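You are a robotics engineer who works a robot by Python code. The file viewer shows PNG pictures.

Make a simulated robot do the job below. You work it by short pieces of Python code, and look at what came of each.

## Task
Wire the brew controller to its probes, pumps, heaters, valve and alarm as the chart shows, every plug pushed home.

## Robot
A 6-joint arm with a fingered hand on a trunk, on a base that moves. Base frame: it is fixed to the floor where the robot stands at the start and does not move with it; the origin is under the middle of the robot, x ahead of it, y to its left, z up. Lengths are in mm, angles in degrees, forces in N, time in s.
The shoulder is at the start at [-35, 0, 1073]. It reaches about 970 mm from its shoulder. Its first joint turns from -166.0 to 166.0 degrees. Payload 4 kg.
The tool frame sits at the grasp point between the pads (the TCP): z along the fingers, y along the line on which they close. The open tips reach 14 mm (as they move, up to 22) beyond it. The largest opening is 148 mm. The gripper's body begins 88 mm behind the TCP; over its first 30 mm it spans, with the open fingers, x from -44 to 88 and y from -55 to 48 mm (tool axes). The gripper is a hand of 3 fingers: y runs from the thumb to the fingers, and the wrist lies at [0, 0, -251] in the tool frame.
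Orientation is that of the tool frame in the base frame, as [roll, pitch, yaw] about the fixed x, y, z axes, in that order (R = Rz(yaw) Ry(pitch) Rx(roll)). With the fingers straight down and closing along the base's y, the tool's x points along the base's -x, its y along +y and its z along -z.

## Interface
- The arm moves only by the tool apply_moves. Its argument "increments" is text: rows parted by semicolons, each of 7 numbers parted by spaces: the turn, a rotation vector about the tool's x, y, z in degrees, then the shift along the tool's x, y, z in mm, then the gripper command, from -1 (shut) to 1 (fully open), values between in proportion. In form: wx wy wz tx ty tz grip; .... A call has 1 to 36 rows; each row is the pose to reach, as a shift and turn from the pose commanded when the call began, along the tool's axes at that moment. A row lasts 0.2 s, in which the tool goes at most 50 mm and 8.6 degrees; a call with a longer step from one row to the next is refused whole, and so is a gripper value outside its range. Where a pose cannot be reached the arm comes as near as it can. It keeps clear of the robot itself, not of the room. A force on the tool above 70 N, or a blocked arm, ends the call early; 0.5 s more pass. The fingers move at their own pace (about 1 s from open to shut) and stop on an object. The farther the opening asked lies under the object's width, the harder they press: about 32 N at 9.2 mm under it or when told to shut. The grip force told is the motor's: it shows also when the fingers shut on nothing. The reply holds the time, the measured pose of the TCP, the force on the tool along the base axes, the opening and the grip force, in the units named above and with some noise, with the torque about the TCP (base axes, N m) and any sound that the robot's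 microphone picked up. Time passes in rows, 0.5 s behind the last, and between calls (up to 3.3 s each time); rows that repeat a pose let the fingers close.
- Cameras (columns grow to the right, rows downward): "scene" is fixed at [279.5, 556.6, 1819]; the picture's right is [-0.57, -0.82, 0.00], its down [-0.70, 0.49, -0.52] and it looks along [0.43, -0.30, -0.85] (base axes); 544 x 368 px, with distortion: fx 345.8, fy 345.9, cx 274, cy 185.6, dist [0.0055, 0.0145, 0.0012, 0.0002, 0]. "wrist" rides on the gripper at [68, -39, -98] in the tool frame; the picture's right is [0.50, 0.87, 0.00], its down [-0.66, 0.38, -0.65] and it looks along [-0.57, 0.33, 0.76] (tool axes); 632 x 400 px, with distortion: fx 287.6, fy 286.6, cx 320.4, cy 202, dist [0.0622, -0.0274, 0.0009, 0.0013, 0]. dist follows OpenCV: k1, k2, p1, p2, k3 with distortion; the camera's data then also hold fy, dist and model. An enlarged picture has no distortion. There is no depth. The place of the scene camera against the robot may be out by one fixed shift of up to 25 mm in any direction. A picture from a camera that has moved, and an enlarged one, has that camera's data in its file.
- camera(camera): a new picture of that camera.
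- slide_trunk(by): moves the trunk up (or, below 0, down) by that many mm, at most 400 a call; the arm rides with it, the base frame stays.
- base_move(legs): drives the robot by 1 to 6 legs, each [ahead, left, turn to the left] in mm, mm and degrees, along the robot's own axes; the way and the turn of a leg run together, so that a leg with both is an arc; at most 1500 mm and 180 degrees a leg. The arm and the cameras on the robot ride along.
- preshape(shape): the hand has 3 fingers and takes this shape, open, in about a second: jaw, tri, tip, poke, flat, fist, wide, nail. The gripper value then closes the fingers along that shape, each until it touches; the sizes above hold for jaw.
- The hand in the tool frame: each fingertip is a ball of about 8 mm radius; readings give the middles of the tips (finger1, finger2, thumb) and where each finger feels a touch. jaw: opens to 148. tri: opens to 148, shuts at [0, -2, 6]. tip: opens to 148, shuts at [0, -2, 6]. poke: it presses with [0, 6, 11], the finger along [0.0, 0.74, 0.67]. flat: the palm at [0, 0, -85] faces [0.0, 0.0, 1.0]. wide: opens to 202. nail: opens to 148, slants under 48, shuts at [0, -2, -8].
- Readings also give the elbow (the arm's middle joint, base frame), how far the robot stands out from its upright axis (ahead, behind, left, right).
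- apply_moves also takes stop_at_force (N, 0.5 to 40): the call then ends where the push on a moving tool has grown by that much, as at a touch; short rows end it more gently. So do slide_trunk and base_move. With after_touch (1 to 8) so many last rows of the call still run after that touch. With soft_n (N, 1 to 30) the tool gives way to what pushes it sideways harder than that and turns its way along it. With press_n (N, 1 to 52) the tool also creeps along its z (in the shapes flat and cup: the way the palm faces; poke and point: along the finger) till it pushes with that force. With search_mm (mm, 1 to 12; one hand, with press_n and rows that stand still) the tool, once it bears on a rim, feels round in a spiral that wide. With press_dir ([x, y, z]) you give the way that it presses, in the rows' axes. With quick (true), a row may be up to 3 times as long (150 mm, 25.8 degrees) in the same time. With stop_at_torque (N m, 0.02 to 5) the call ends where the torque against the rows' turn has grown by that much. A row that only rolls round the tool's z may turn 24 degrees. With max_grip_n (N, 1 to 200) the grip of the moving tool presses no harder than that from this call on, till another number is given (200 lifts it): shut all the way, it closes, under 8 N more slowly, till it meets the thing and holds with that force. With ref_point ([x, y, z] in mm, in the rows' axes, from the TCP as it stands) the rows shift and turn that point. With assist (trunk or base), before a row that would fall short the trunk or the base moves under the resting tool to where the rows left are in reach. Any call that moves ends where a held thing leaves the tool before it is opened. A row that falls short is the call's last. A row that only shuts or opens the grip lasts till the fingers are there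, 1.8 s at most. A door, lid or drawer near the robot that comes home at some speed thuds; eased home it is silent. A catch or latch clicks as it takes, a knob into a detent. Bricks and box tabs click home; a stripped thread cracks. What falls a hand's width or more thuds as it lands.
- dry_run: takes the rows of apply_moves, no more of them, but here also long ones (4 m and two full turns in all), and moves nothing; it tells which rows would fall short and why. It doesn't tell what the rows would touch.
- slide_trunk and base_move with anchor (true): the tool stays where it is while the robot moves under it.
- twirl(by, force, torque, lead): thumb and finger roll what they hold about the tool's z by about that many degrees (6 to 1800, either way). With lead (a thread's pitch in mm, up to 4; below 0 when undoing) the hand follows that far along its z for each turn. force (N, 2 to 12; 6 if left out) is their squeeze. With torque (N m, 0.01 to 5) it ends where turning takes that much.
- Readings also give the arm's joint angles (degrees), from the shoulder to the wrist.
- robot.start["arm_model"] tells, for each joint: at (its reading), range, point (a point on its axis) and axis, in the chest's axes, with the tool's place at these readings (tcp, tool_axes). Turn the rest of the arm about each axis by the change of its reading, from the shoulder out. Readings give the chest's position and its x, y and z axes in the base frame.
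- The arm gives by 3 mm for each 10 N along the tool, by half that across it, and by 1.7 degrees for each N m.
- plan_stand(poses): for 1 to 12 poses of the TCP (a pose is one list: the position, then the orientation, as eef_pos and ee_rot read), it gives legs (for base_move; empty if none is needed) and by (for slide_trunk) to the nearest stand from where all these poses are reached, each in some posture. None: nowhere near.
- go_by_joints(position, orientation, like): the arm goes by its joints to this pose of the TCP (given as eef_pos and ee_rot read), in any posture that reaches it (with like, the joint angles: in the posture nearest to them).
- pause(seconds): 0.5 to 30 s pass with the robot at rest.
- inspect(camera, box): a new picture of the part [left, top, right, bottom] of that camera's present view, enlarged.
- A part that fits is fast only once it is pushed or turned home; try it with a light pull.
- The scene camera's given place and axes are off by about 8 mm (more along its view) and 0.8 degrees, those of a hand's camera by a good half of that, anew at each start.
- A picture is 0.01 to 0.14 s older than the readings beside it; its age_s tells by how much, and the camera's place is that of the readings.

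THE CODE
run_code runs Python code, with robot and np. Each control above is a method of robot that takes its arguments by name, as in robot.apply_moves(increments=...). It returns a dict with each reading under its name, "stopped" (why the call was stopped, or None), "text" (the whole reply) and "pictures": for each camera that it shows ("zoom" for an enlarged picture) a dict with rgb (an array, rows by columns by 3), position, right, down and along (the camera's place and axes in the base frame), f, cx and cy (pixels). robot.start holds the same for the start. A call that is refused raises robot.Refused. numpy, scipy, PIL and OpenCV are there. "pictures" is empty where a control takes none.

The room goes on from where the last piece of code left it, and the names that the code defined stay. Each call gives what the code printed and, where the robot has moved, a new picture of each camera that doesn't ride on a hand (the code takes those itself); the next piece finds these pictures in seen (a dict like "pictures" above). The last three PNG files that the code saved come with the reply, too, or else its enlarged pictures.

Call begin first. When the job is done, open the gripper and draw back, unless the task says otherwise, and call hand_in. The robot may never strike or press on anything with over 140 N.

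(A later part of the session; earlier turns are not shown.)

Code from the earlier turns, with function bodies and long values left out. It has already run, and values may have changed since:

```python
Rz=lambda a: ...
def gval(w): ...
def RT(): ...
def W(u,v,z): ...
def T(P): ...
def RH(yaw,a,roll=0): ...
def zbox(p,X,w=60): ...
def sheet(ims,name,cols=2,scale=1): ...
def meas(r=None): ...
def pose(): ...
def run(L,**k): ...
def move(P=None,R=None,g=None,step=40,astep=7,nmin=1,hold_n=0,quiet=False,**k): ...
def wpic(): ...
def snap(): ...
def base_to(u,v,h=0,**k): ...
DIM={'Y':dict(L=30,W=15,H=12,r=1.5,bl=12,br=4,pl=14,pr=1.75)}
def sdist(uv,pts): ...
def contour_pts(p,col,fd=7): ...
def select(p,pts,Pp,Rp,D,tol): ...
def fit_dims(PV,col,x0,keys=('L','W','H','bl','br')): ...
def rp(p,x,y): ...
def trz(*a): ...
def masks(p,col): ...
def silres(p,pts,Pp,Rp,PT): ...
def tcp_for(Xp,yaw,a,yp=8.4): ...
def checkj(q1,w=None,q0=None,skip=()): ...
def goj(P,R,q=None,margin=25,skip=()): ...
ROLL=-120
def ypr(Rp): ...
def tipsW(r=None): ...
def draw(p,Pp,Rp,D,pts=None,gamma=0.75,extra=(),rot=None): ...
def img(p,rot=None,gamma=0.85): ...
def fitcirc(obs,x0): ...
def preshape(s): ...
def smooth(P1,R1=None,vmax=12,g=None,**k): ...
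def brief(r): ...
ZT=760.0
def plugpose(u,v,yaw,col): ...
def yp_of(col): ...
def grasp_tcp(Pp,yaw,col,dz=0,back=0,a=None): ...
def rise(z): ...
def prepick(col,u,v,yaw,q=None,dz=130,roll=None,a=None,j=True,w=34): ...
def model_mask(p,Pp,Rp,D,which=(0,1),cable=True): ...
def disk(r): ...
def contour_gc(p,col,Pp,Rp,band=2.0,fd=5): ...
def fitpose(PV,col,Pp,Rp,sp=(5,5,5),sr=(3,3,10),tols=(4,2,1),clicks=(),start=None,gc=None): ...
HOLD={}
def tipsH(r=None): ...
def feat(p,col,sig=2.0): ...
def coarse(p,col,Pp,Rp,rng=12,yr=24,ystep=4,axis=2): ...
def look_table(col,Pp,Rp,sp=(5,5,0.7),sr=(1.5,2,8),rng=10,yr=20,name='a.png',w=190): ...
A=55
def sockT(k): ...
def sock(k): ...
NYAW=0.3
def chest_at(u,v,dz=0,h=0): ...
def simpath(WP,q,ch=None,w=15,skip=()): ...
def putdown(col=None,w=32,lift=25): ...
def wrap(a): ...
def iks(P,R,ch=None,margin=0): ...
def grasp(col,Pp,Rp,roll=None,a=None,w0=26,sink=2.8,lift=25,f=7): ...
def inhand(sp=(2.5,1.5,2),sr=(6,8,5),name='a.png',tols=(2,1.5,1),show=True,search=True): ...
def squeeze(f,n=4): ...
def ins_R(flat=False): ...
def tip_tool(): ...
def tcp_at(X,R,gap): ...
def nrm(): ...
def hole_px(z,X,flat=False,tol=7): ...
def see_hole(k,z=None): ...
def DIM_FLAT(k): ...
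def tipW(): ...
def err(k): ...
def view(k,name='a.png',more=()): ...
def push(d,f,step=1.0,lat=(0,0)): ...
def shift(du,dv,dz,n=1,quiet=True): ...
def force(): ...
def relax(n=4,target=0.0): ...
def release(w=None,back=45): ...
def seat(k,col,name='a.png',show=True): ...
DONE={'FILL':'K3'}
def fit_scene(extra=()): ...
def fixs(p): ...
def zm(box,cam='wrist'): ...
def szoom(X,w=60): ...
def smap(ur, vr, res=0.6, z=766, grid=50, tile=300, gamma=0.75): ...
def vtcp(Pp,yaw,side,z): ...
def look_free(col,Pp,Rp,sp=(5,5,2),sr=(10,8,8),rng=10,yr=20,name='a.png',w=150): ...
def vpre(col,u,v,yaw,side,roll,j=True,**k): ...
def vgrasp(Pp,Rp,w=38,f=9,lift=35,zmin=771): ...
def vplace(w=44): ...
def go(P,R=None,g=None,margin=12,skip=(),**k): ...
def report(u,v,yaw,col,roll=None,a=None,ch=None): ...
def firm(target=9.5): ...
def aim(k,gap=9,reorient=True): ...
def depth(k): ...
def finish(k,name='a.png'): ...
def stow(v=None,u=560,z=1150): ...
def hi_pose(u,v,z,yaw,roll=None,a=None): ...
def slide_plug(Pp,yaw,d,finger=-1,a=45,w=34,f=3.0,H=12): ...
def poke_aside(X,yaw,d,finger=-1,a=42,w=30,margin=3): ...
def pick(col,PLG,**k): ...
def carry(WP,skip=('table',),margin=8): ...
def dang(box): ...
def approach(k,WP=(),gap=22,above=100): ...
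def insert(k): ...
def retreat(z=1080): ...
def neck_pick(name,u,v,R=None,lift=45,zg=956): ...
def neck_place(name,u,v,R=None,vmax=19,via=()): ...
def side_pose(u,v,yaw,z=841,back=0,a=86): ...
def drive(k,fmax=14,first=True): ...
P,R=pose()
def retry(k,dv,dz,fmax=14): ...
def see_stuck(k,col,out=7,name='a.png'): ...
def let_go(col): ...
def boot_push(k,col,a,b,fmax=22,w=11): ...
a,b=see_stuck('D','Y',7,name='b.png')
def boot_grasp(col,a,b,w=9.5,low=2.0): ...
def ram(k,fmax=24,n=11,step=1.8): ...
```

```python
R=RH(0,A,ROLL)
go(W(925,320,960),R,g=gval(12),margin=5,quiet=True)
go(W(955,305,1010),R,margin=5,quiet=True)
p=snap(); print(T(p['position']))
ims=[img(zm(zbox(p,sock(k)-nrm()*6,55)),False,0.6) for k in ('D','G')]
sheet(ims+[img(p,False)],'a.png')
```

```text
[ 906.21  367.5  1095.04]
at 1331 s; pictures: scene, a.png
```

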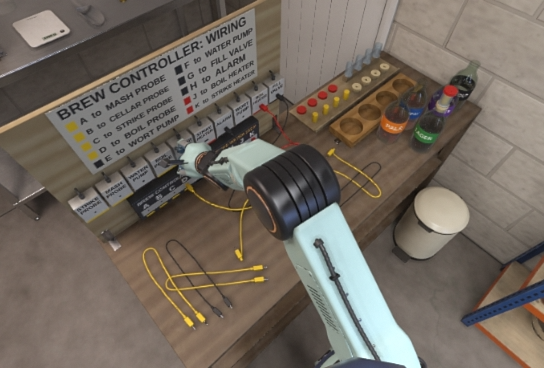

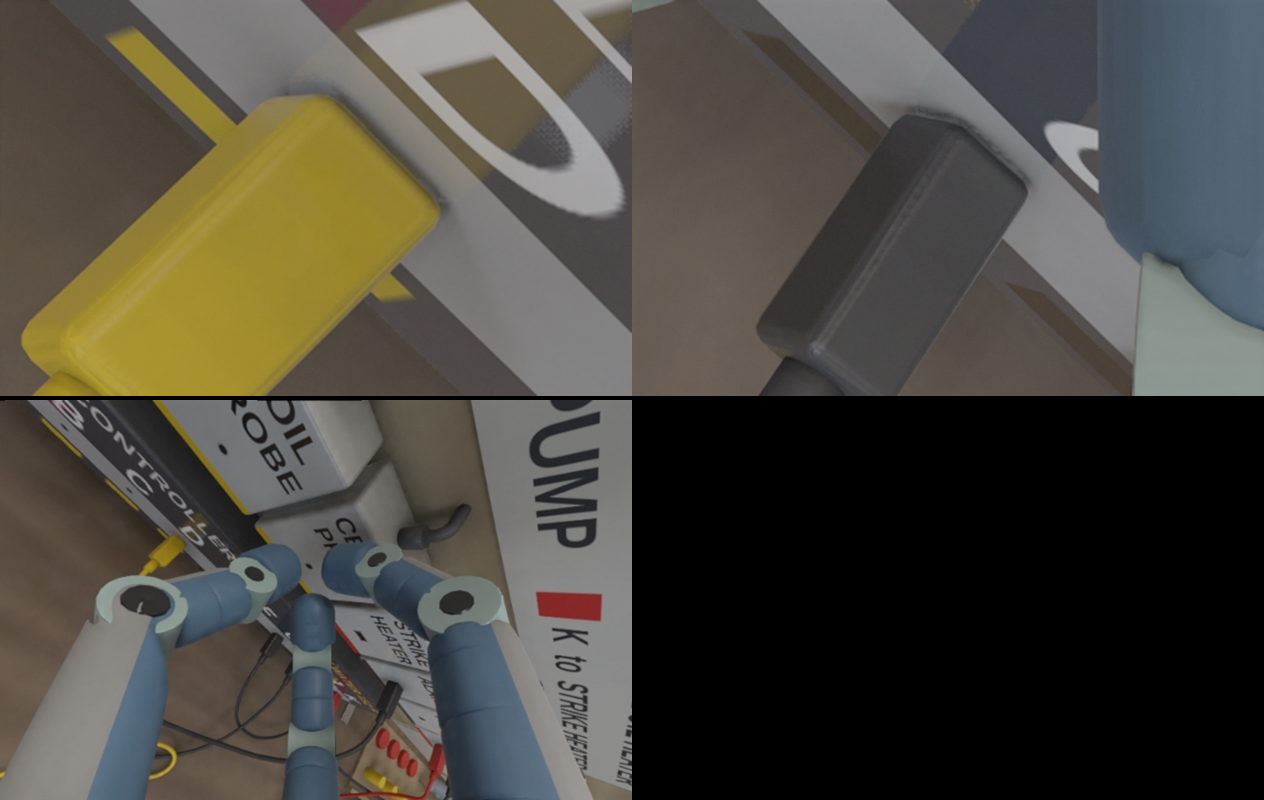

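```python
go(W(800,320,1080),R,g=gval(34),quiet=True); stow()
smap((540,1010),(-100,640),0.6).save('a.png')
```

```text
goj [50. 19. 90.  4. 68.  9.] (173.3, 'panel') t1335 T[ 560.3   -2.3 1149.1] F[-0.4  0.5 -0.2] w33.5 gf0.1 q[50 19 90  4 68  9]
at 1335 s; pictures: scene, a.png
```

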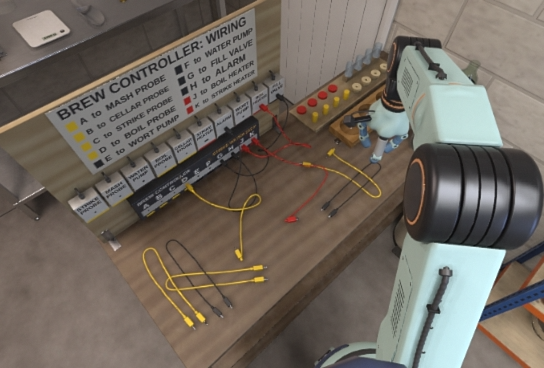

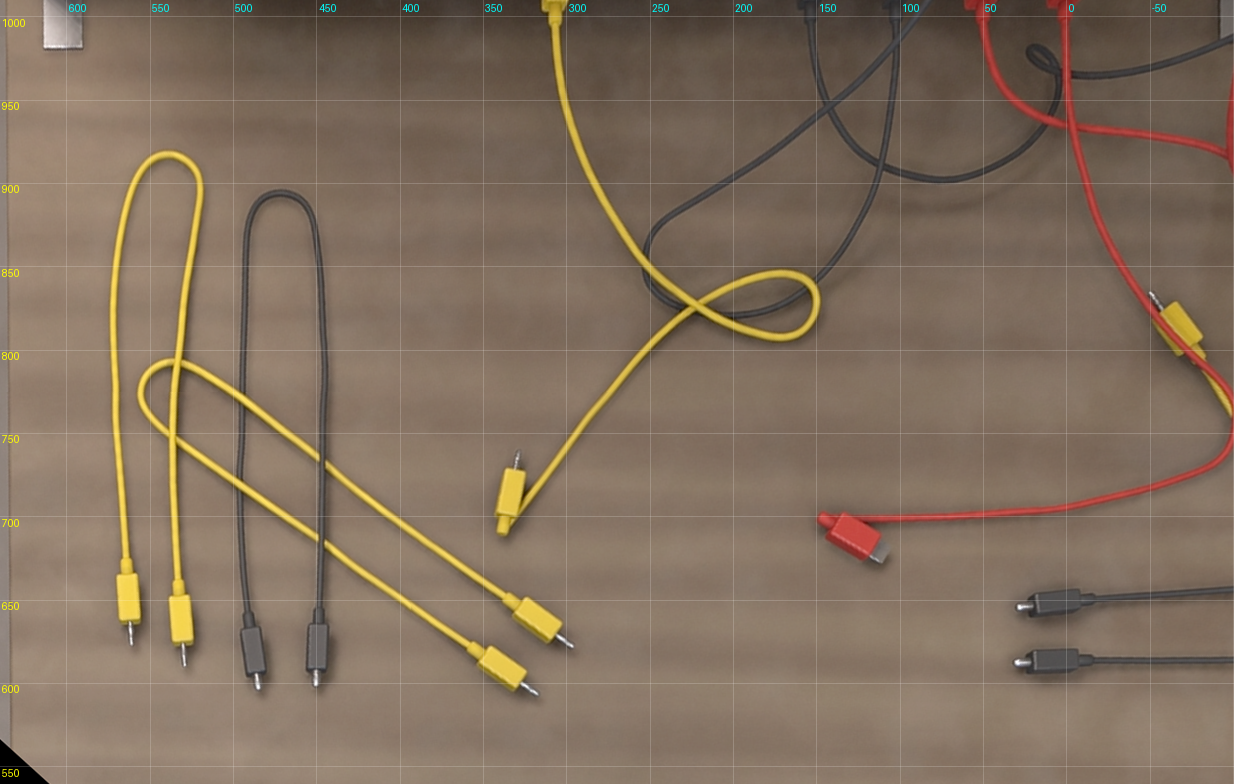

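```python
def finger_pose(X,head,w=64,a=20,q=None):
    # single low finger at the rear, pushing along head; returns options (P,R,q)
    out=[]; r_=7.5+w/2
    for roll in (180,60,-60):
        R=RH(head,a,roll); off=RH(head,a)@np.array([0,r_,6.]); P=np.array(X,float)-off
        for s in iks(P,R):
            out.append((abs(s[3])*0.5+abs(s[5])*0.5+(300 if abs(s[4])<12 else 0),roll,s))
    out.sort(key=lambda t:t[0]); return out
def swing_path(Pp,Rp,ang,at=-19,piv=4,rad=3.75,n=6):
    # finger centres that turn the plug by ang (deg, ccw +) pushing at 'at' along its axis
    yaw=float(ypr(Rp)[0]); C=Pp+RT()@Rz(yaw)@np.array([piv,0,0]); sgn=np.sign(ang)*(1 if at<0 else -1)
    pts=[C+RT()@Rz(yaw)@np.array([at-piv,sgn*(rad+8+5),0])]
    for t in np.linspace(0,ang,n+1): pts.append(C+RT()@Rz(yaw+t)@np.array([at-piv,sgn*(rad+7.5),0]))
    pts=np.array(pts); pts[:,2]=ZT+9; return pts,yaw+ang/2-90*sgn
def nudge(pts,head,roll,w=64,a=20):
    R=RH(head,a,roll); off=RH(head,a)@np.array([0,7.5+w/2,6.])
    go(pts[0]-off+[0,0,22],R,g=gval(w),skip=('table',),margin=4,step=20,quiet=True)
    P,_=pose(); r=move(P-[0,0,28],R,step=2,stop_at_force=2.5); z=pose()[0][2]; dz=z-(pts[0]-off)[2]; print('touch dz %.1f'%dz)
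    if dz>4: move(P,R,quiet=True); return False
    for X in pts:
        Q=X-off; Q[2]=z+1.8; r=move(Q,R,step=4,stop_at_force=4,quiet=True)
        if r['stopped']: print(brief(r)); break
    P,_=pose(); d=pts[-1]-pts[-2]; d/=np.linalg.norm(d); move(P-d*4+[0,0,2],R,quiet=True); move(P-d*4+[0,0,30],R,step=12,quiet=True); return True
Pp,Rp=plugpose(715,333,-12,'Y'); pts,head=swing_path(Pp,Rp,80); print(T(pts).round(),head)
opts=finger_pose(pts[0],head); print(opts)
roll=opts[0][1]; R=RH(head,20,roll); off=RH(head,20)@np.array([0,39.5,6.])
move(g=gval(64),quiet=True); P=pts[0]-off+[0,0,160]; goj(P,R,opts[0][2]); go(pts[0]-off+[0,0,45],R,quiet=True)
PLG=look_free('Y',Pp,Rp,sp=(5,5,0.7))
```

```text
[[700. 353. 769.]
 [699. 348. 769.]
 [696. 343. 769.]
 [694. 337. 769.]
 [693. 331. 769.]
 [694. 325. 769.]
 [696. 320. 769.]
 [700. 315. 769.]] -62.0
[(np.float64(41.56372289246544), 60, array([ -2.44,  49.89, 109.68, -70.56,  19.34,  12.57])), (np.float64(78.47071648509583), 180, array([ -2.42,  49.89, 109.66, 109.47, -19.34, -47.47])), (np.float64(88.99617511560481), -60, array([  -2.43,   49.88,  109.68,  -70.55,   19.34, -107.45])), (np.float64(90.99470922362445), -60, array([ -2.41,  49.89, 109.67, 109.45, -19.34,  72.54])), (np.float64(101.53662335018674), 180, array([ -2.44,  49.89, 109.67, -70.53,  19.34, 132.54])), (np.float64(138.44364094192417), 60, array([  -2.42,   49.89,  109.68,  109.44,  -19.34, -167.45]))]
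Traceback (most recent call last):
  File "code186", line 27, in <module>
    move(g=gval(64),quiet=True); P=pts[0]-off+[0,0,160]; goj(P,R,opts[0][2]); go(pts[0]-off+[0,0,45],R,quiet=True)
                                                         ~~~^^^^^^^^^^^^^^^^
  File "code31", line 13, in goj
    if c[0]<min(margin,now-2): raise Exception('unsafe joint path %s'%(c,))
                               ^^^^^^^^^^^^^^^^^^^^^^^^^^^^^^^^^^^^^^^^^^^^
Exception: unsafe joint path (0.5, 'table')
at 1336 s; pictures: scene
```

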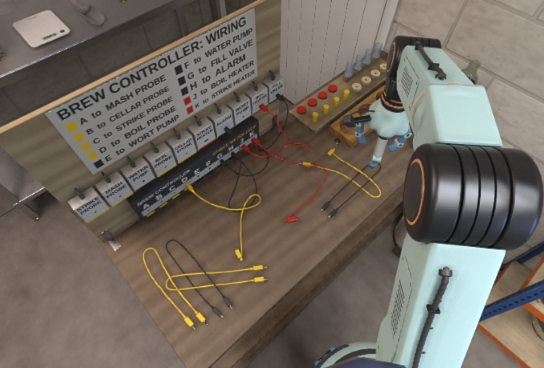

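```python
P=pts[0]-off+[0,0,300]; S=iks(P,R); q=min(S,key=lambda s:abs(s-opts[0][2]).sum()); goj(P,R,q)
go(pts[0]-off+[0,0,45],R,quiet=True)
PLG=look_free('Y',Pp,Rp,sp=(5,5,0.7))
```

```text
goj [ -3.  14. 108. -25.  47. -39.] (235.2, 'panel') t1338 T[ 716.3  323.1 1088.2] F[ 0.1  0.6 -1.2] w62.9 gf0.0 q[ -3  14 108 -26  47 -39]
plug [710.5  334.99 767.89] [-12.1  -2.   -2.5] {'n': 290, 'med': 0.14, 'dx': array([-1.6, -0.1,  2.1, -2.5, -2. , -0.1]), 'sd': array([0.3, 0.1, 0.6, 1.1, 2.9, 0.3])} 0.67
at 1340 s; pictures: scene, a.png
```

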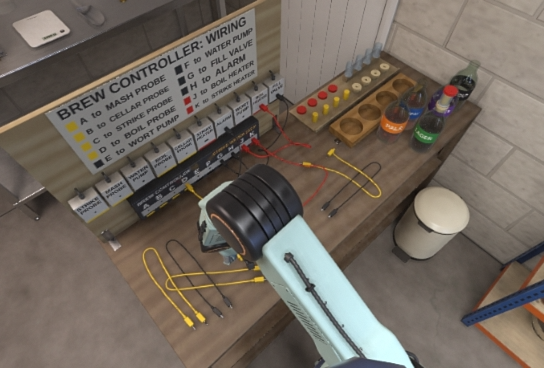

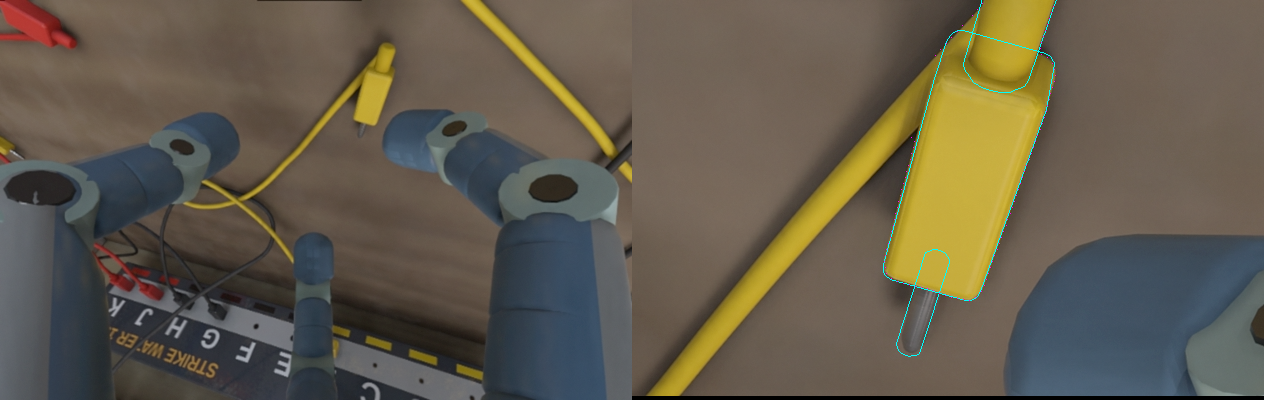

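```python
pts,head=swing_path(*PLG,85,at=-18)
print(nudge(pts,-62,roll))
Pp,Rp=PLG; Rp2=RT()@Rz(60); Pp2=W(712,333,765.8)
P,R=pose(); go(P+W(0,15,15),R,quiet=True)
p=snap(); img(p,False).save('b.png')
PLG=look_free('Y',Pp2,Rp2,sp=(5,5,0.7),yr=40,rng=14,w=190)
```

```text
t1344 T[711.9 322.9 787.2] F[-0.5 -0.8  1.7] w62.7 gf0.1 q[ -2  50 111 -72  19  14] | touch: [[34.4, 19.1, 14.9], -, -] | stopped in row 14: force
touch dz -0.9
True
plug [719.25 320.67 766.02] [18.3 -4.5  3.6] {'n': 164, 'med': 0.09, 'dx': array([ 0. ,  0.2,  0.2,  3.7, -4.4,  2.4]), 'sd': array([0.4, 0.2, 0.6, 1.3, 2. , 0.8])} 0.52
at 1354 s; pictures: scene, b.png, a.png
```

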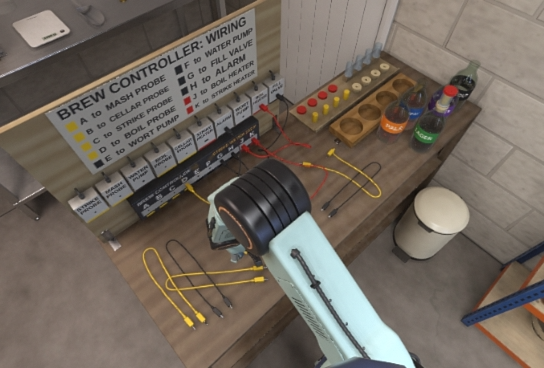

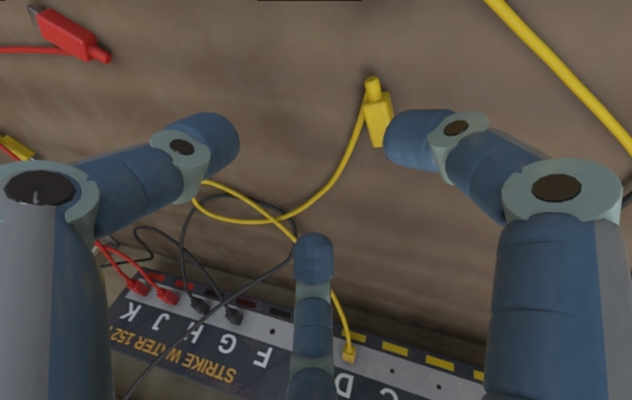

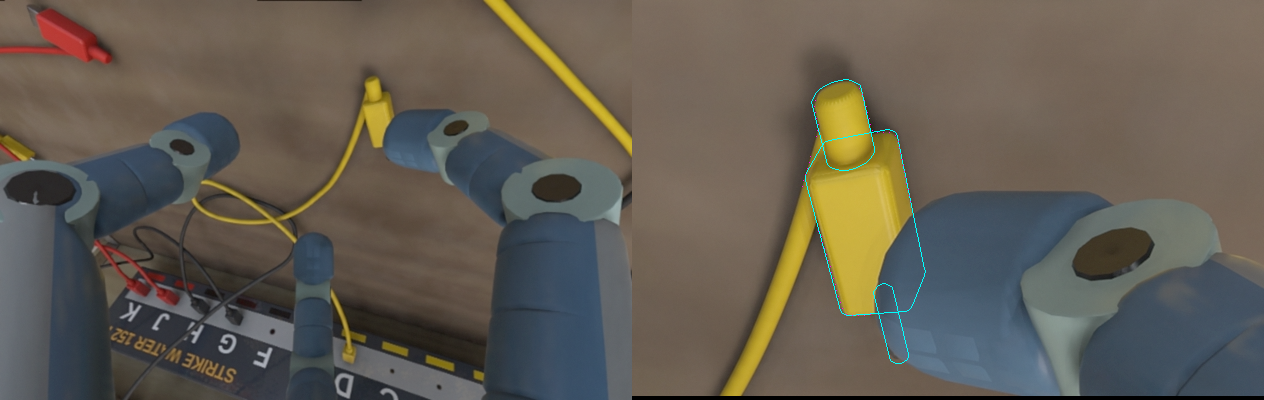

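```python
u,v,_=T(PLG[0]); yaw=float(ypr(PLG[1])[0]); report(u,v,yaw,'Y')
P,R=pose(); go(P+[0,0,130],R,g=gval(34),quiet=True)
hi_pose(720,320,1000,yaw)
PLG=prepick('Y',u,v,yaw,j=False,dz=90)
```

```text
150 [ 24.  37. 139. -43. -56.  62.] {}
150 [  24.   37.  139.  137.   56. -118.] {}
0 [ 21.  63. 125. -36. -66.  53.] {}
0 [  21.   63.  125.  144.   66. -127.] {}
goj [ 22.  24. 138. -48. -47.  74.] (163.5, 'table') t1358 T[ 718.7  318.  1000.8] F[ 0.6 -0.1 -0.4] w33.9 gf0.0 q[ 22  24 138 -48 -47  74]
t1360 T[704.9 316.2 798.3] F[-0.1  0.5  0. ] w33.9 gf0.1 q[ 22  60 128 -37 -66  52]
plug [718.88 320.36 767.02] [17.9 -1.4 -0.1] {'n': 167, 'med': 0.1, 'dx': array([-0.8,  0.6,  1.2, -0.1, -1.4, -0.4]), 'sd': array([0.3, 0.3, 0.5, 1.1, 1.2, 0.6])} 0.52
at 1360 s; pictures: scene, a.png
```

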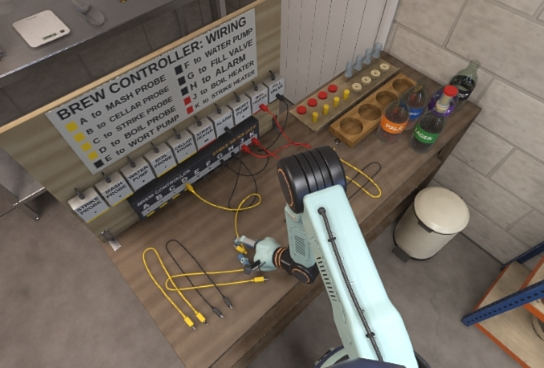

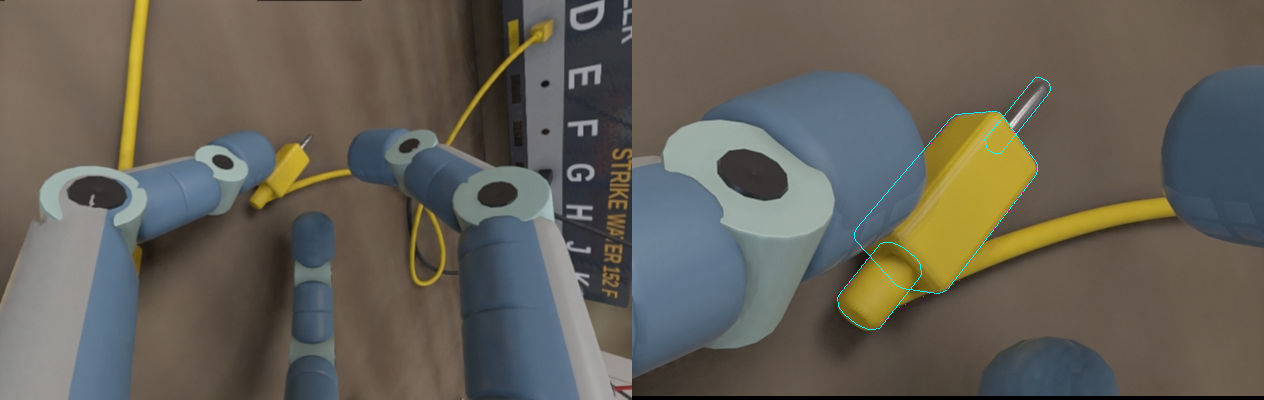

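```python
pick('Y',PLG,lift=40)
img(wpic(),False).save('b.png')
```

```text
t1363 T[712.7 320.5 780.5] F[-0.5 -0.4  0. ] w26.3 gf0.1 q[ 21  63 125 -36 -66  53] | touch: [-, -, [-5.5, -23.4, 15.2]] | stopped in row 6: force
touch 1.3 above expected
t1365 T[712.7 320.6 778.6] F[-0.1  0.6  1.6] w19.3 gf5.2 q[ 21  63 125 -36 -66  53] | touch: [-, [-8.3, 3.3, 4.8], [-3.7, -12.1, 8.5]]
t1367 T[712.7 319.5 818. ] F[-1.2  0.2  0. ] w16.9 gf3.2 q[ 21  56 129 -37 -64  55] | touch: [-, [-7.7, 2.6, 4.7], [-3.4, -10.4, 5.0]]
[[ 10.8   -0.     8.79]
 [  1.8  -11.8   -7.89]
 [ -0.53  12.85  -9.82]]
in hand: centre [  7.37   0.02 -11.32] ypr [ 1.4 -2.2 -2.7] {'n': 108, 'med': 0.05, 'dx': array([ 1.5,  0.4, -2. , -2.4, -0.8,  1.3]), 'sd': array([0.4, 0.4, 0.6, 2.1, 2.2, 1.2])}
firm max 22 t1372 T[712.7 319.5 817.9] F[ 0.   0.2 -0.2] w13.7 gf15.3 q[ 21  56 129 -37 -64  55] | touch: [[-2.9, 3.5, 7.6], [-6.9, 3.0, 4.6], [-2.3, -8.9, 4.7]]
[[0.3, -0.2, 3.7], [1.6, -11.6, -6.4], [-0.1, 11.2, -8.0]]
in hand: centre [  7.79  -0.63 -12.09] ypr [ 3.5  1.6 -5. ] {'n': 108, 'med': 0.06, 'dx': array([ 0.4, -0.6, -0.8, -2.4,  3.6,  2.3]), 'sd': array([0.4, 0.5, 0.8, 2.4, 2.2, 1.2])}
at 1372 s; pictures: scene, a.png, b.png
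```

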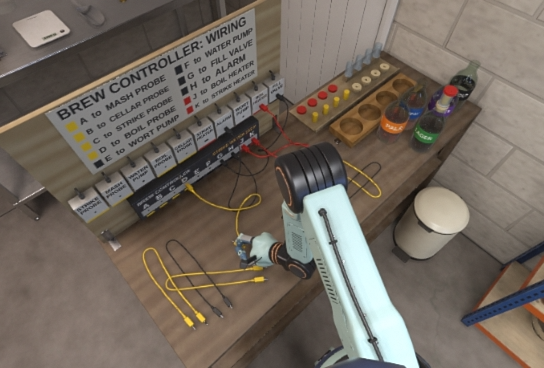

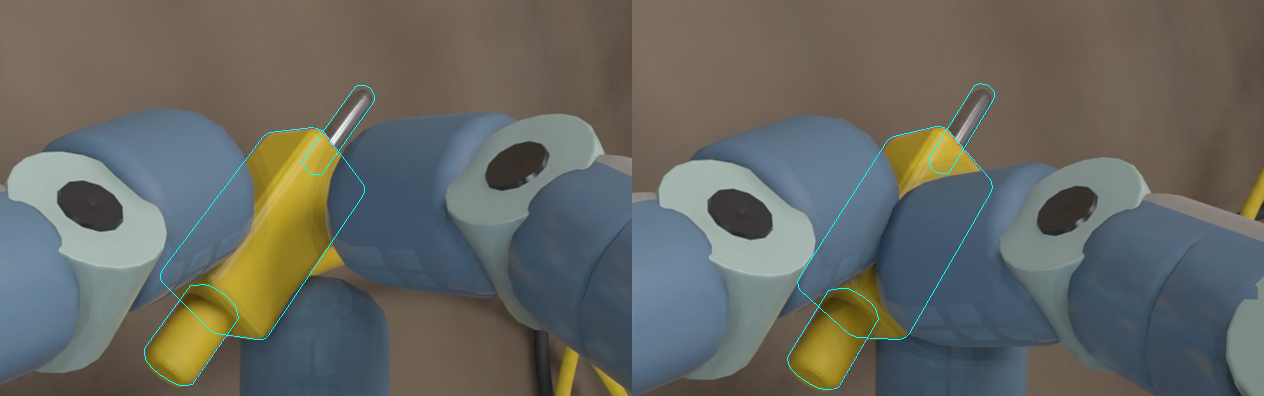

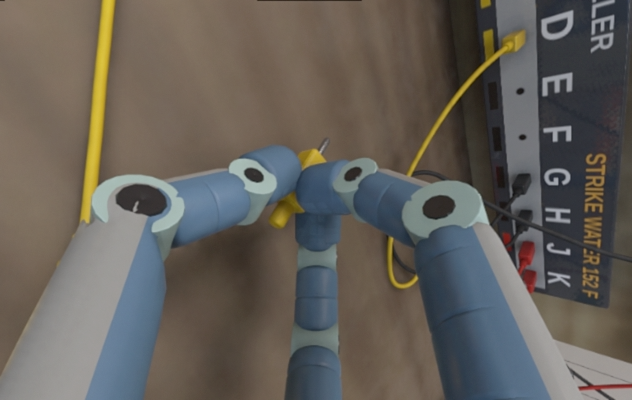

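```python
P,R=pose(); r=run([(P,R,-1)]*3,max_grip_n=11); print(brief(r))
carry([(W(735,335,900),RH(15,A,ROLL)),(W(790,355,1010),RH(5,A,ROLL))])
im=inhand(show=False)
sheet([im,img(wpic(),False),img(szoom(W(830,300,880),150),False)],'a.png')
```

```text
t1373 T[712.7 319.5 817.9] F[ 0.2 -0.3 -0.2] w14.3 gf5.5 q[ 21  56 129 -37 -64  55] | touch: [-, [-8.2, 2.1, 5.5], [-3.2, -8.8, 4.6]]
{'q': [[16, 42, 134, -32, -56, 61], [6, 25, 131, -16, -36, 67]], 'worst': (182.0, 'panel'), 'm5': 36, 'dq': 5, 'err': 0.0}
t1376 T[ 792.4  355.3 1010.8] F[-0.3 -0.1  0.1] w14.4 gf5.2 q[  6  25 131 -16 -36  67] | touch: [-, [-8.1, 3.1, 5.7], [-2.3, -9.0, 4.7]]
in hand: centre [  7.9   -0.23 -11.97] ypr [ 1.8 -2.  -6.1] {'n': 96, 'med': 0.06, 'dx': array([ 0.1,  0.4,  0.2, -1.1, -3.5, -2. ]), 'sd': array([0.5, 0.4, 0.7, 2.2, 2.4, 1.1])}
at 1377 s; pictures: scene, a.png
```

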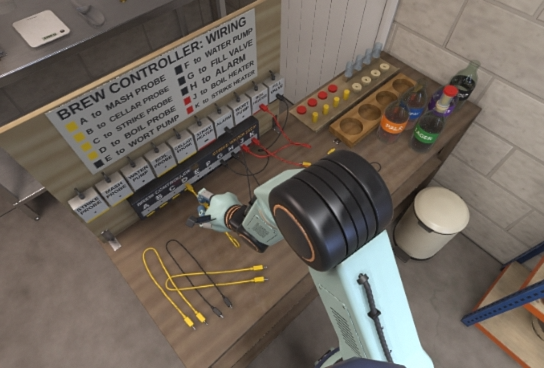

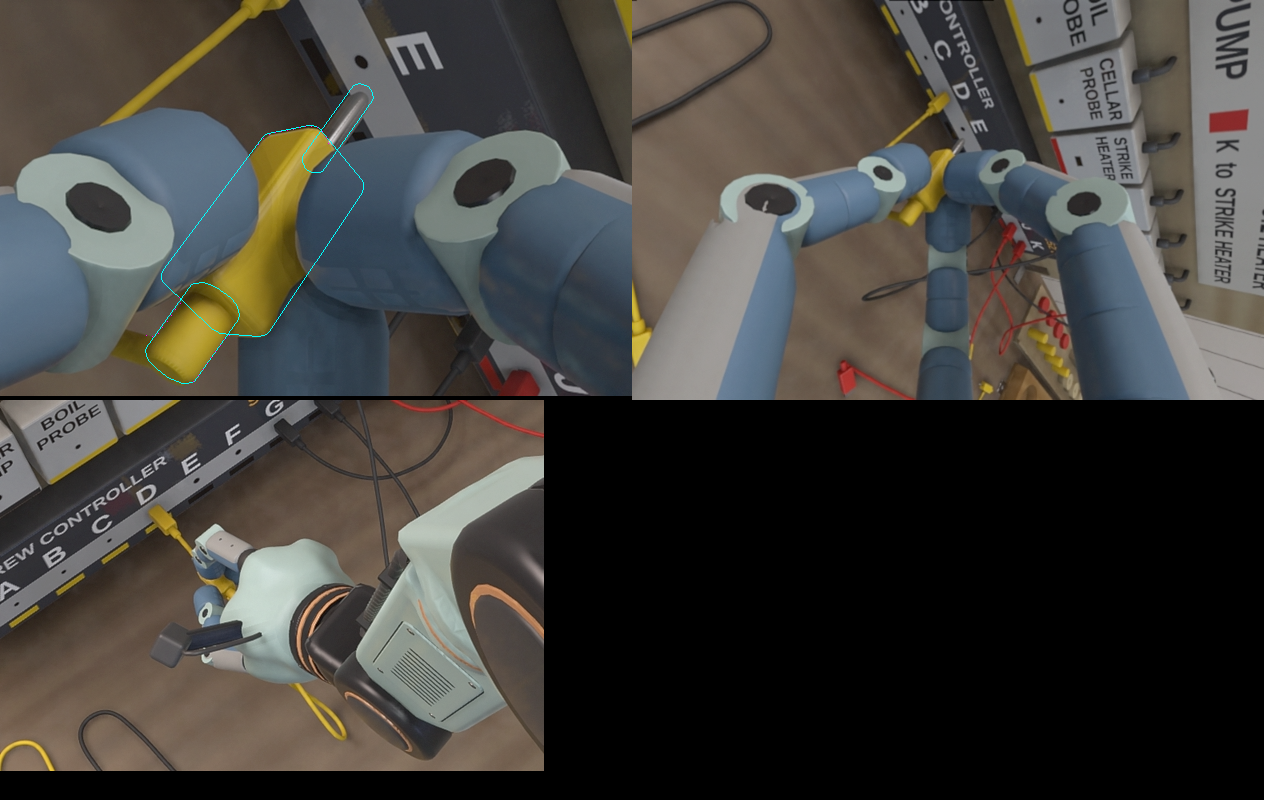

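```python
carry([(W(720,330,900),RH(-35,A,ROLL)),(W(700,290,825),RH(-60,A,ROLL)),(W(715,245,805),RH(-60,A,ROLL))])
Pp,Rp=putdown(); print(T(Pp),ypr(Rp))
rise(950); stow()
smap((540,1010),(-100,640),0.6).save('a.png')
report(638,318,-125,'Y'); report(609,339,-125,'Y')
```

```text
{'q': [[-12, 42, 133, 47, -55, 59], [-13, 56, 119, 74, -56, 58], [-6, 59, 115, 67, -55, 59]], 'worst': (191.5, 'panel'), 'm5': 40, 'dq': 12, 'err': 0.0}
t1382 T[714.8 244.2 804.1] F[0.1 0.4 0.2] w14.2 gf5.2 q[ -6  59 116  67 -55  59] | touch: [-, [-7.2, 4.8, 5.1], [-1.9, -8.1, 5.1]]
t1386 T[713.4 244.5 778. ] F[-0.4 -0.1  1.1] w13.5 gf6.4 q[ -6  63 113  66 -56  60] | touch: [-, [-7.0, 3.4, 4.7], [-3.1, -8.4, 5.6]] | stopped in row 16: force
[717.16 237.51 766.02] [-58.2  -2.   -6.2]
goj [50. 19. 90.  4. 68.  9.] (152.5, 'panel') t1393 T[ 559.3   -2.2 1149.9] F[-0.1  0.4 -0.2] w31.9 gf0.0 q[50 19 90  4 68  8]
150 [-13.  52.  88. 146. -83.  38.] {}
150 [ -13.   52.   88.  -34.   83. -142.] {}
0 [-11.  70.  80. 144. -75.  43.] {}
0 [ -11.   70.   80.  -36.   75. -137.] {}
150 [-15.  50.  94. 147. -81.  41.] {}
150 [ -16.   50.   94.  -33.   81. -139.] {}
0 [-14.  69.  86. 145. -72.  47.] {}
0 [ -14.   69.   86.  -35.   72. -133.] {}
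at 1393 s; pictures: scene, a.png
```

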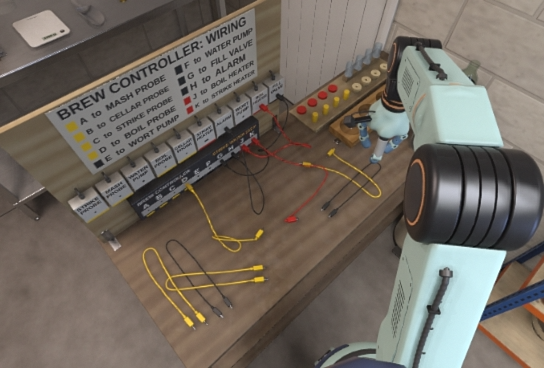

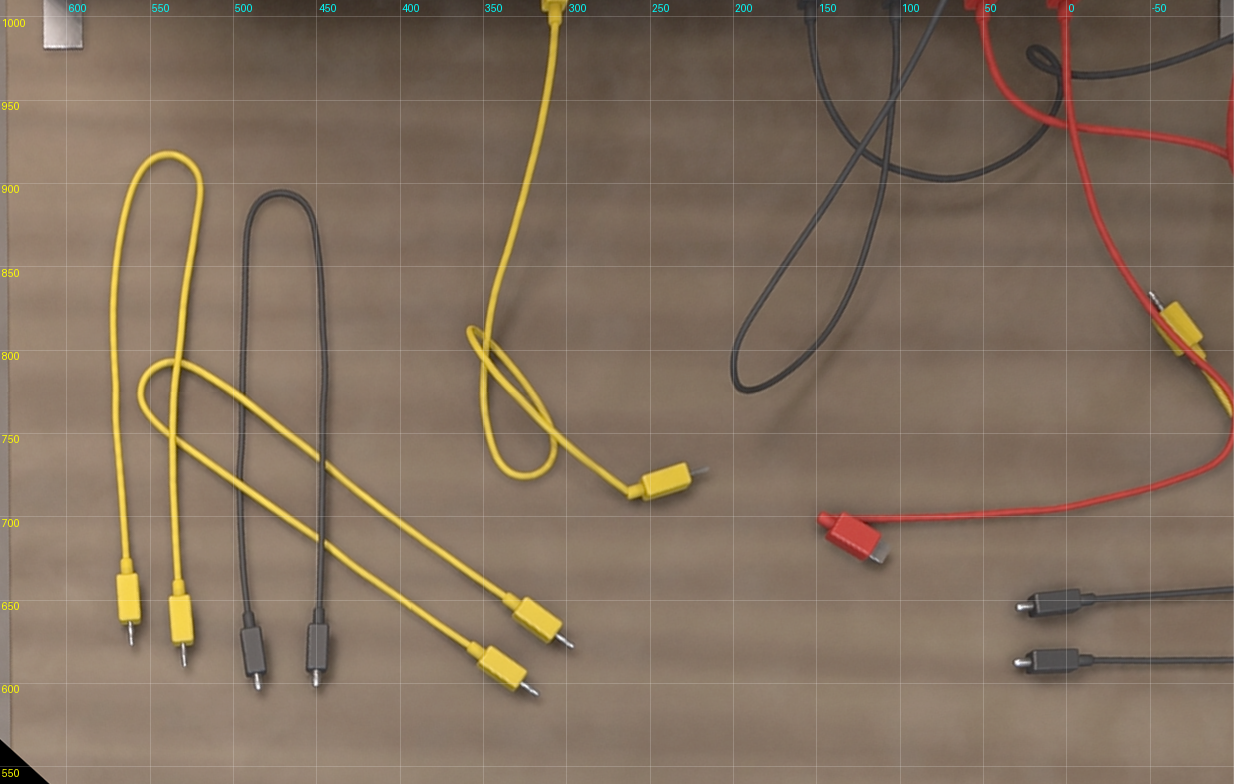

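```python
base_to(231,470)
report(651,563,182,'Y'); report(637,532,182,'Y')
P=W(620,550,960); R=RH(182,45,ROLL); S=iks(P,R); print(S, checkj(S[0]))
for k in ('C','STRIKEP'): print(k,iks(sock(k)+W(-28,0,12),RH(0,52,ROLL)))
```

```text
base [232.7 468.2  -0.1] None t1395 T[ 559.7   90.2 1149.4] F[ 0.7 -0.5  0.3] w31.9 gf0.1 q[50 19 90  4 68  8]
150 [  -9.   66.   56.    5.  108. -114.] {'panel': 51}
0 [  -8.   83.   45.    5.  101. -115.] {'panel': 60}
150 [  -6.   63.   63.    3.  104. -116.] {}
0 [  -6.   80.   54.    3.   96. -117.] {}
[array([  -8.33,   47.32,   84.22,    4.03,   88.43, -115.08])] (148.5, 'board')
C [array([ 10.42,  61.22,  84.91, -21.58, -24.08,  74.18]), array([  10.43,   61.22,   84.93,  158.41,   24.1 , -105.82])]
STRIKEP [array([-11.21,  44.88,  90.86,  38.46, -15.31,  28.79]), array([ -11.21,   44.88,   90.89, -141.59,   15.32, -151.16])]
at 1395 s; pictures: scene
```

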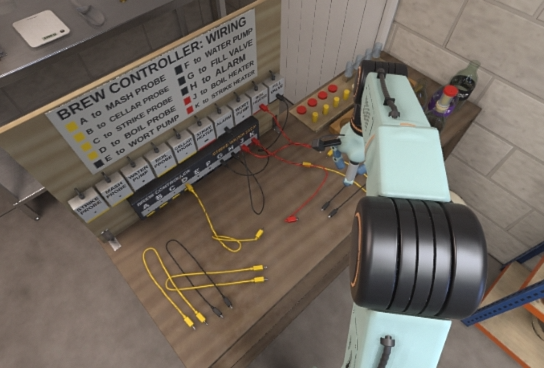

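```python
def nudge_pre(X,head,w=64,a=20,hi=280,lo=45,pref=None):
    X=np.array(X,float); opts=finger_pose(X,head,w,a)
    if pref is not None: opts=[o for o in opts if o[1]==pref]
    roll=opts[0][1]; R=RH(head,a,roll); off=RH(head,a)@np.array([0,7.5+w/2,6.]); move(g=gval(w),quiet=True)
    P=X-off+[0,0,hi]; q=min(iks(P,R),key=lambda s:abs(s-opts[0][2]).sum()); goj(P,R,q); go(X-off+[0,0,lo],R,quiet=True); return roll
roll=nudge_pre(W(657,547,769),182,hi=220); print(roll)
PA=look_free('Y',*plugpose(651,563,182,'Y'),sp=(5,5,0.7),name='a.png')
PB=look_free('Y',*plugpose(637,532,182,'Y'),sp=(5,5,0.7),name='b.png')
```

```text
goj [ -9.  26. 104.   2.  65. -54.] (220.4, 'table') t1398 T[ 622.2  546.4 1008.8] F[-0.6 -0.4 -1.1] w63.2 gf0.0 q[ -9  26 104   2  64 -54]
-60
plug [647.96 563.26 766.66] [-176.4    0.8    3.3] {'n': 266, 'med': 0.04, 'dx': array([ 0.7, -0.1,  0.9,  3.3,  0.8, -0.5]), 'sd': array([0.2, 0.1, 0.6, 0.7, 2.2, 0.3])} 0.71
plug [635.3  531.97 766.63] [-175.4    0.    -1.8] {'n': 282, 'med': 0.07, 'dx': array([ 0.4,  0. ,  0.8, -1.8, -0. ,  0.6]), 'sd': array([0.2, 0.1, 0.6, 0.7, 2. , 0.3])} 0.76
at 1401 s; pictures: scene, a.png, b.png
```

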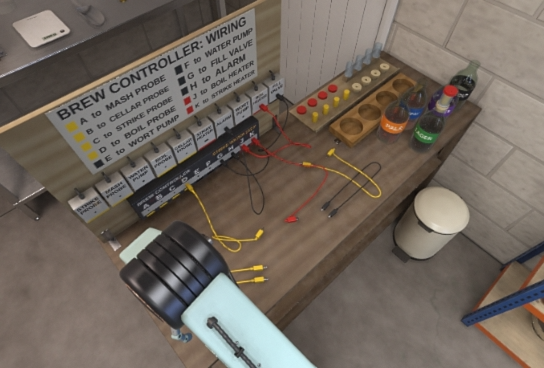

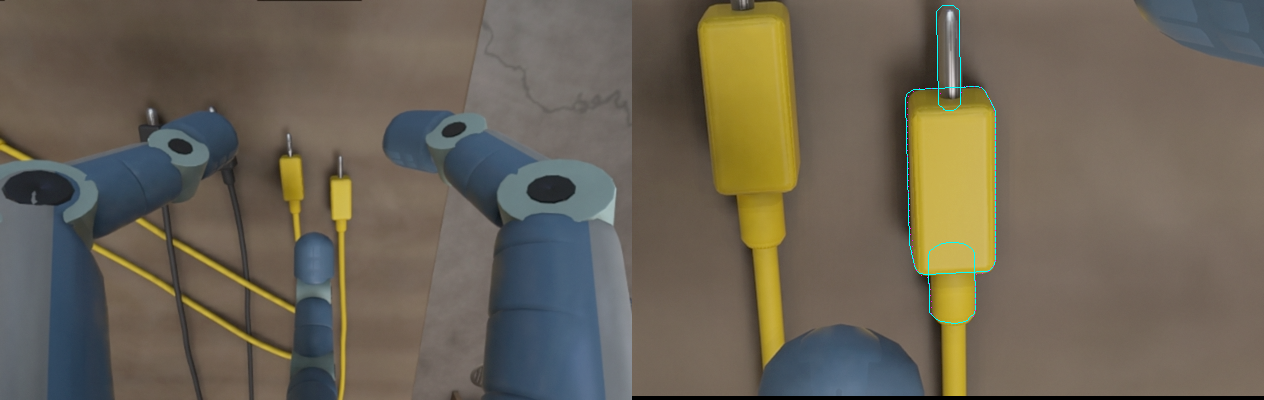

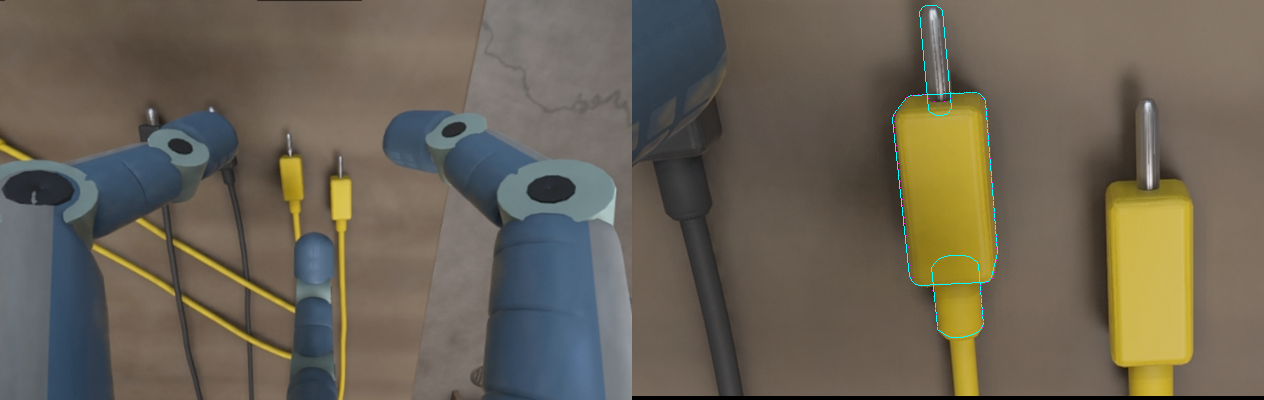

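```python
print(nudge(np.array([W(654,547.6,769),W(654,556,769),W(653.5,565,769)]),182,roll))
P,R=pose(); go(P+[0,0,60],R,g=gval(34),quiet=True)
go(W(640,535,900),RH(184,35,ROLL),quiet=True)
PLG=prepick('Y',635.3,532,184.6,j=False,dz=70)
```

```text
t1405 T[618.9 544.9 787.3] F[-0.6  0.2  0.8] w63.2 gf0.0 q[ -9  52 102   3  40 -55] | touch: [-, [-33.6, 19.0, 15.8], -] | stopped in row 13: force
touch dz -0.8
True
t1414 T[650.9 534.8 798.4] F[ 0.2 -0.3  0.3] w33.9 gf0.1 q[  -7   79   53    2   99 -118]
plug [635.94 530.85 766.8 ] [-174.8   -1.1    0.4] {'n': 178, 'med': 0.08, 'dx': array([-0.7,  0.5,  1. ,  0.4, -1.1,  0.6]), 'sd': array([0.3, 0.3, 0.5, 1.1, 1.1, 0.6])} 0.63
at 1415 s; pictures: scene, a.png
```

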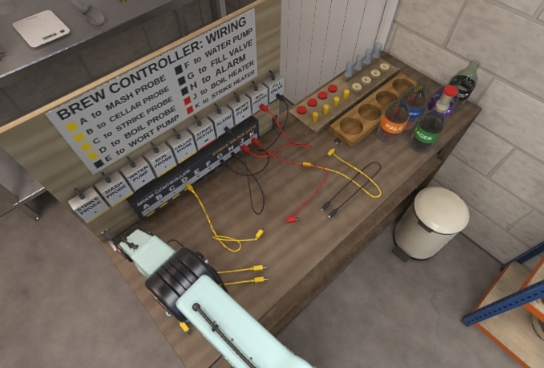

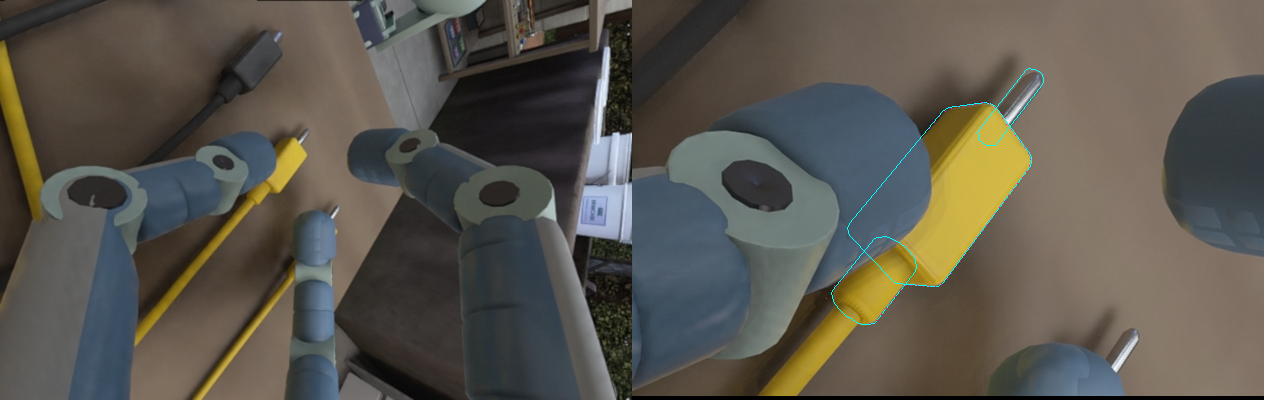

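```python
def firm(target=9.3):
    for f in (10,11.5,13):
        P,R=pose(); r=run([(P,R,-1)]*5,max_grip_n=f); HOLD['f']=f
        if r['grip_force']>=target or r['stopped']: break
    print('firm max',f,brief(r)); return r
def turn_round(u,v,z=970,u2=790):
    y=float(ypr(pose()[1]@HOLD['M'].T)[0])%360; t=T(pose()[0])
    carry([(W(t[0]+10,t[1],880),RH(y,35,ROLL)),(W(t[0]+40,t[1],z-20),RH(y,0,ROLL)),(W((t[0]+40+u)/2,(t[1]+v)/2,z),RH(y/2,0,ROLL)),(W(u,v,z),RH(0,0,ROLL))])
    P=W(u2,v,z+10); R=RH(0,A,ROLL); q=[s for s in iks(P,R) if s[4]<0][0]; goj(P,R,q)
pick('Y',PLG)
turn_round(760,460)
im=inhand(show=False)
sheet([im,img(wpic(),False)],'b.png'); smap((540,1010),(200,640),0.7).save('c.png')
```

```text
t1418 T[642.8 530.6 780.6] F[0.1 0.5 1.2] w26.5 gf0.1 q[  -7   79   55    1   96 -118] | touch: [-, -, [-5.4, -22.1, 15.0]] | stopped in row 7: force
touch 1.4 above expected
t1419 T[642.9 530.7 777.8] F[ 0.2  1.2 -0.2] w21.3 gf4.4 q[  -7   80   54    1   96 -118] | touch: [-, [-8.7, 1.9, 5.8], [-2.7, -10.0, 4.1]] | stopped in row 3: the held thing left the tool; the commanded pose is now the measured one
t1420 T[644.2 532.2 804.6] F[-0.1  0.4  0.6] w16.9 gf5.0 q[  -7   76   58    1   96 -118] | touch: [-, [-9.7, 2.2, 4.5], [-3.1, -9.6, 5.0]]
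[[  9.17  -1.03   6.29]
 [  1.17 -12.1   -8.09]
 [  0.28  13.2   -8.66]]
in hand: centre [  8.32  -0.3  -11.15] ypr [ 1.6 -2.3 -5. ] {'n': 117, 'med': 0.06, 'dx': array([ 1.3,  0.4, -1.7, -5.5, -1. ,  1.4]), 'sd': array([0.4, 0.4, 0.6, 2.1, 2. , 1.1])}
firm max 10 t1422 T[644.2 532.3 804.5] F[ 0.2  0.1 -0.1] w14.2 gf9.6 q[  -7   76   58    1   96 -118] | touch: [[-3.2, 2.7, 7.4], [-7.9, 3.9, 4.3], [-2.1, -9.2, 4.6]]
in hand: centre [  8.74  -0.57 -11.51] ypr [ 2.2 -0.4 -4.9] {'n': 120, 'med': 0.06, 'dx': array([ 0.4, -0.3, -0.4,  0.2,  1.8,  0.8]), 'sd': array([0.4, 0.4, 0.7, 2. , 2. , 1.1])}
{'q': [[-7, 53, 84, 1, 74, -118], [-7, 28, 111, -1, 36, -117], [-3, 29, 103, 0, 43, -29], [1, 34, 95, 0, 47, 59]], 'worst': (85.6, 'panel'), 'm5': 36, 'dq': 8, 'err': 0.0}
t1435 T[760.2 460.9 970.5] F[0.3 0.3 0.1] w13.5 gf10.1 q[ 1 34 95  0 47 59] | touch: [-, [-8.1, 2.9, 4.7], [-1.7, -8.9, 5.1]]
goj [  2.  30. 131.  -2. -41.  61.] (163.5, 'panel') t1437 T[789.2 460.5 979.8] F[-0.   0.5 -0.2] w13.2 gf10.0 q[  2  30 131  -2 -41  61] | touch: [[-3.3, 3.0, 6.9], [-7.8, 2.8, 5.0], [-2.0, -9.2, 4.2]]
in hand: centre [  9.75  -0.39 -11.3 ] ypr [ 4.  -4.8 -3.7] {'n': 102, 'med': 0.05, 'dx': array([ 1. ,  0.1,  0.2,  1.2, -4.5,  1.5]), 'sd': array([0.5, 0.4, 0.7, 2.1, 2.2, 1.1])}
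at 1438 s; pictures: scene, a.png, b.png, c.png
```

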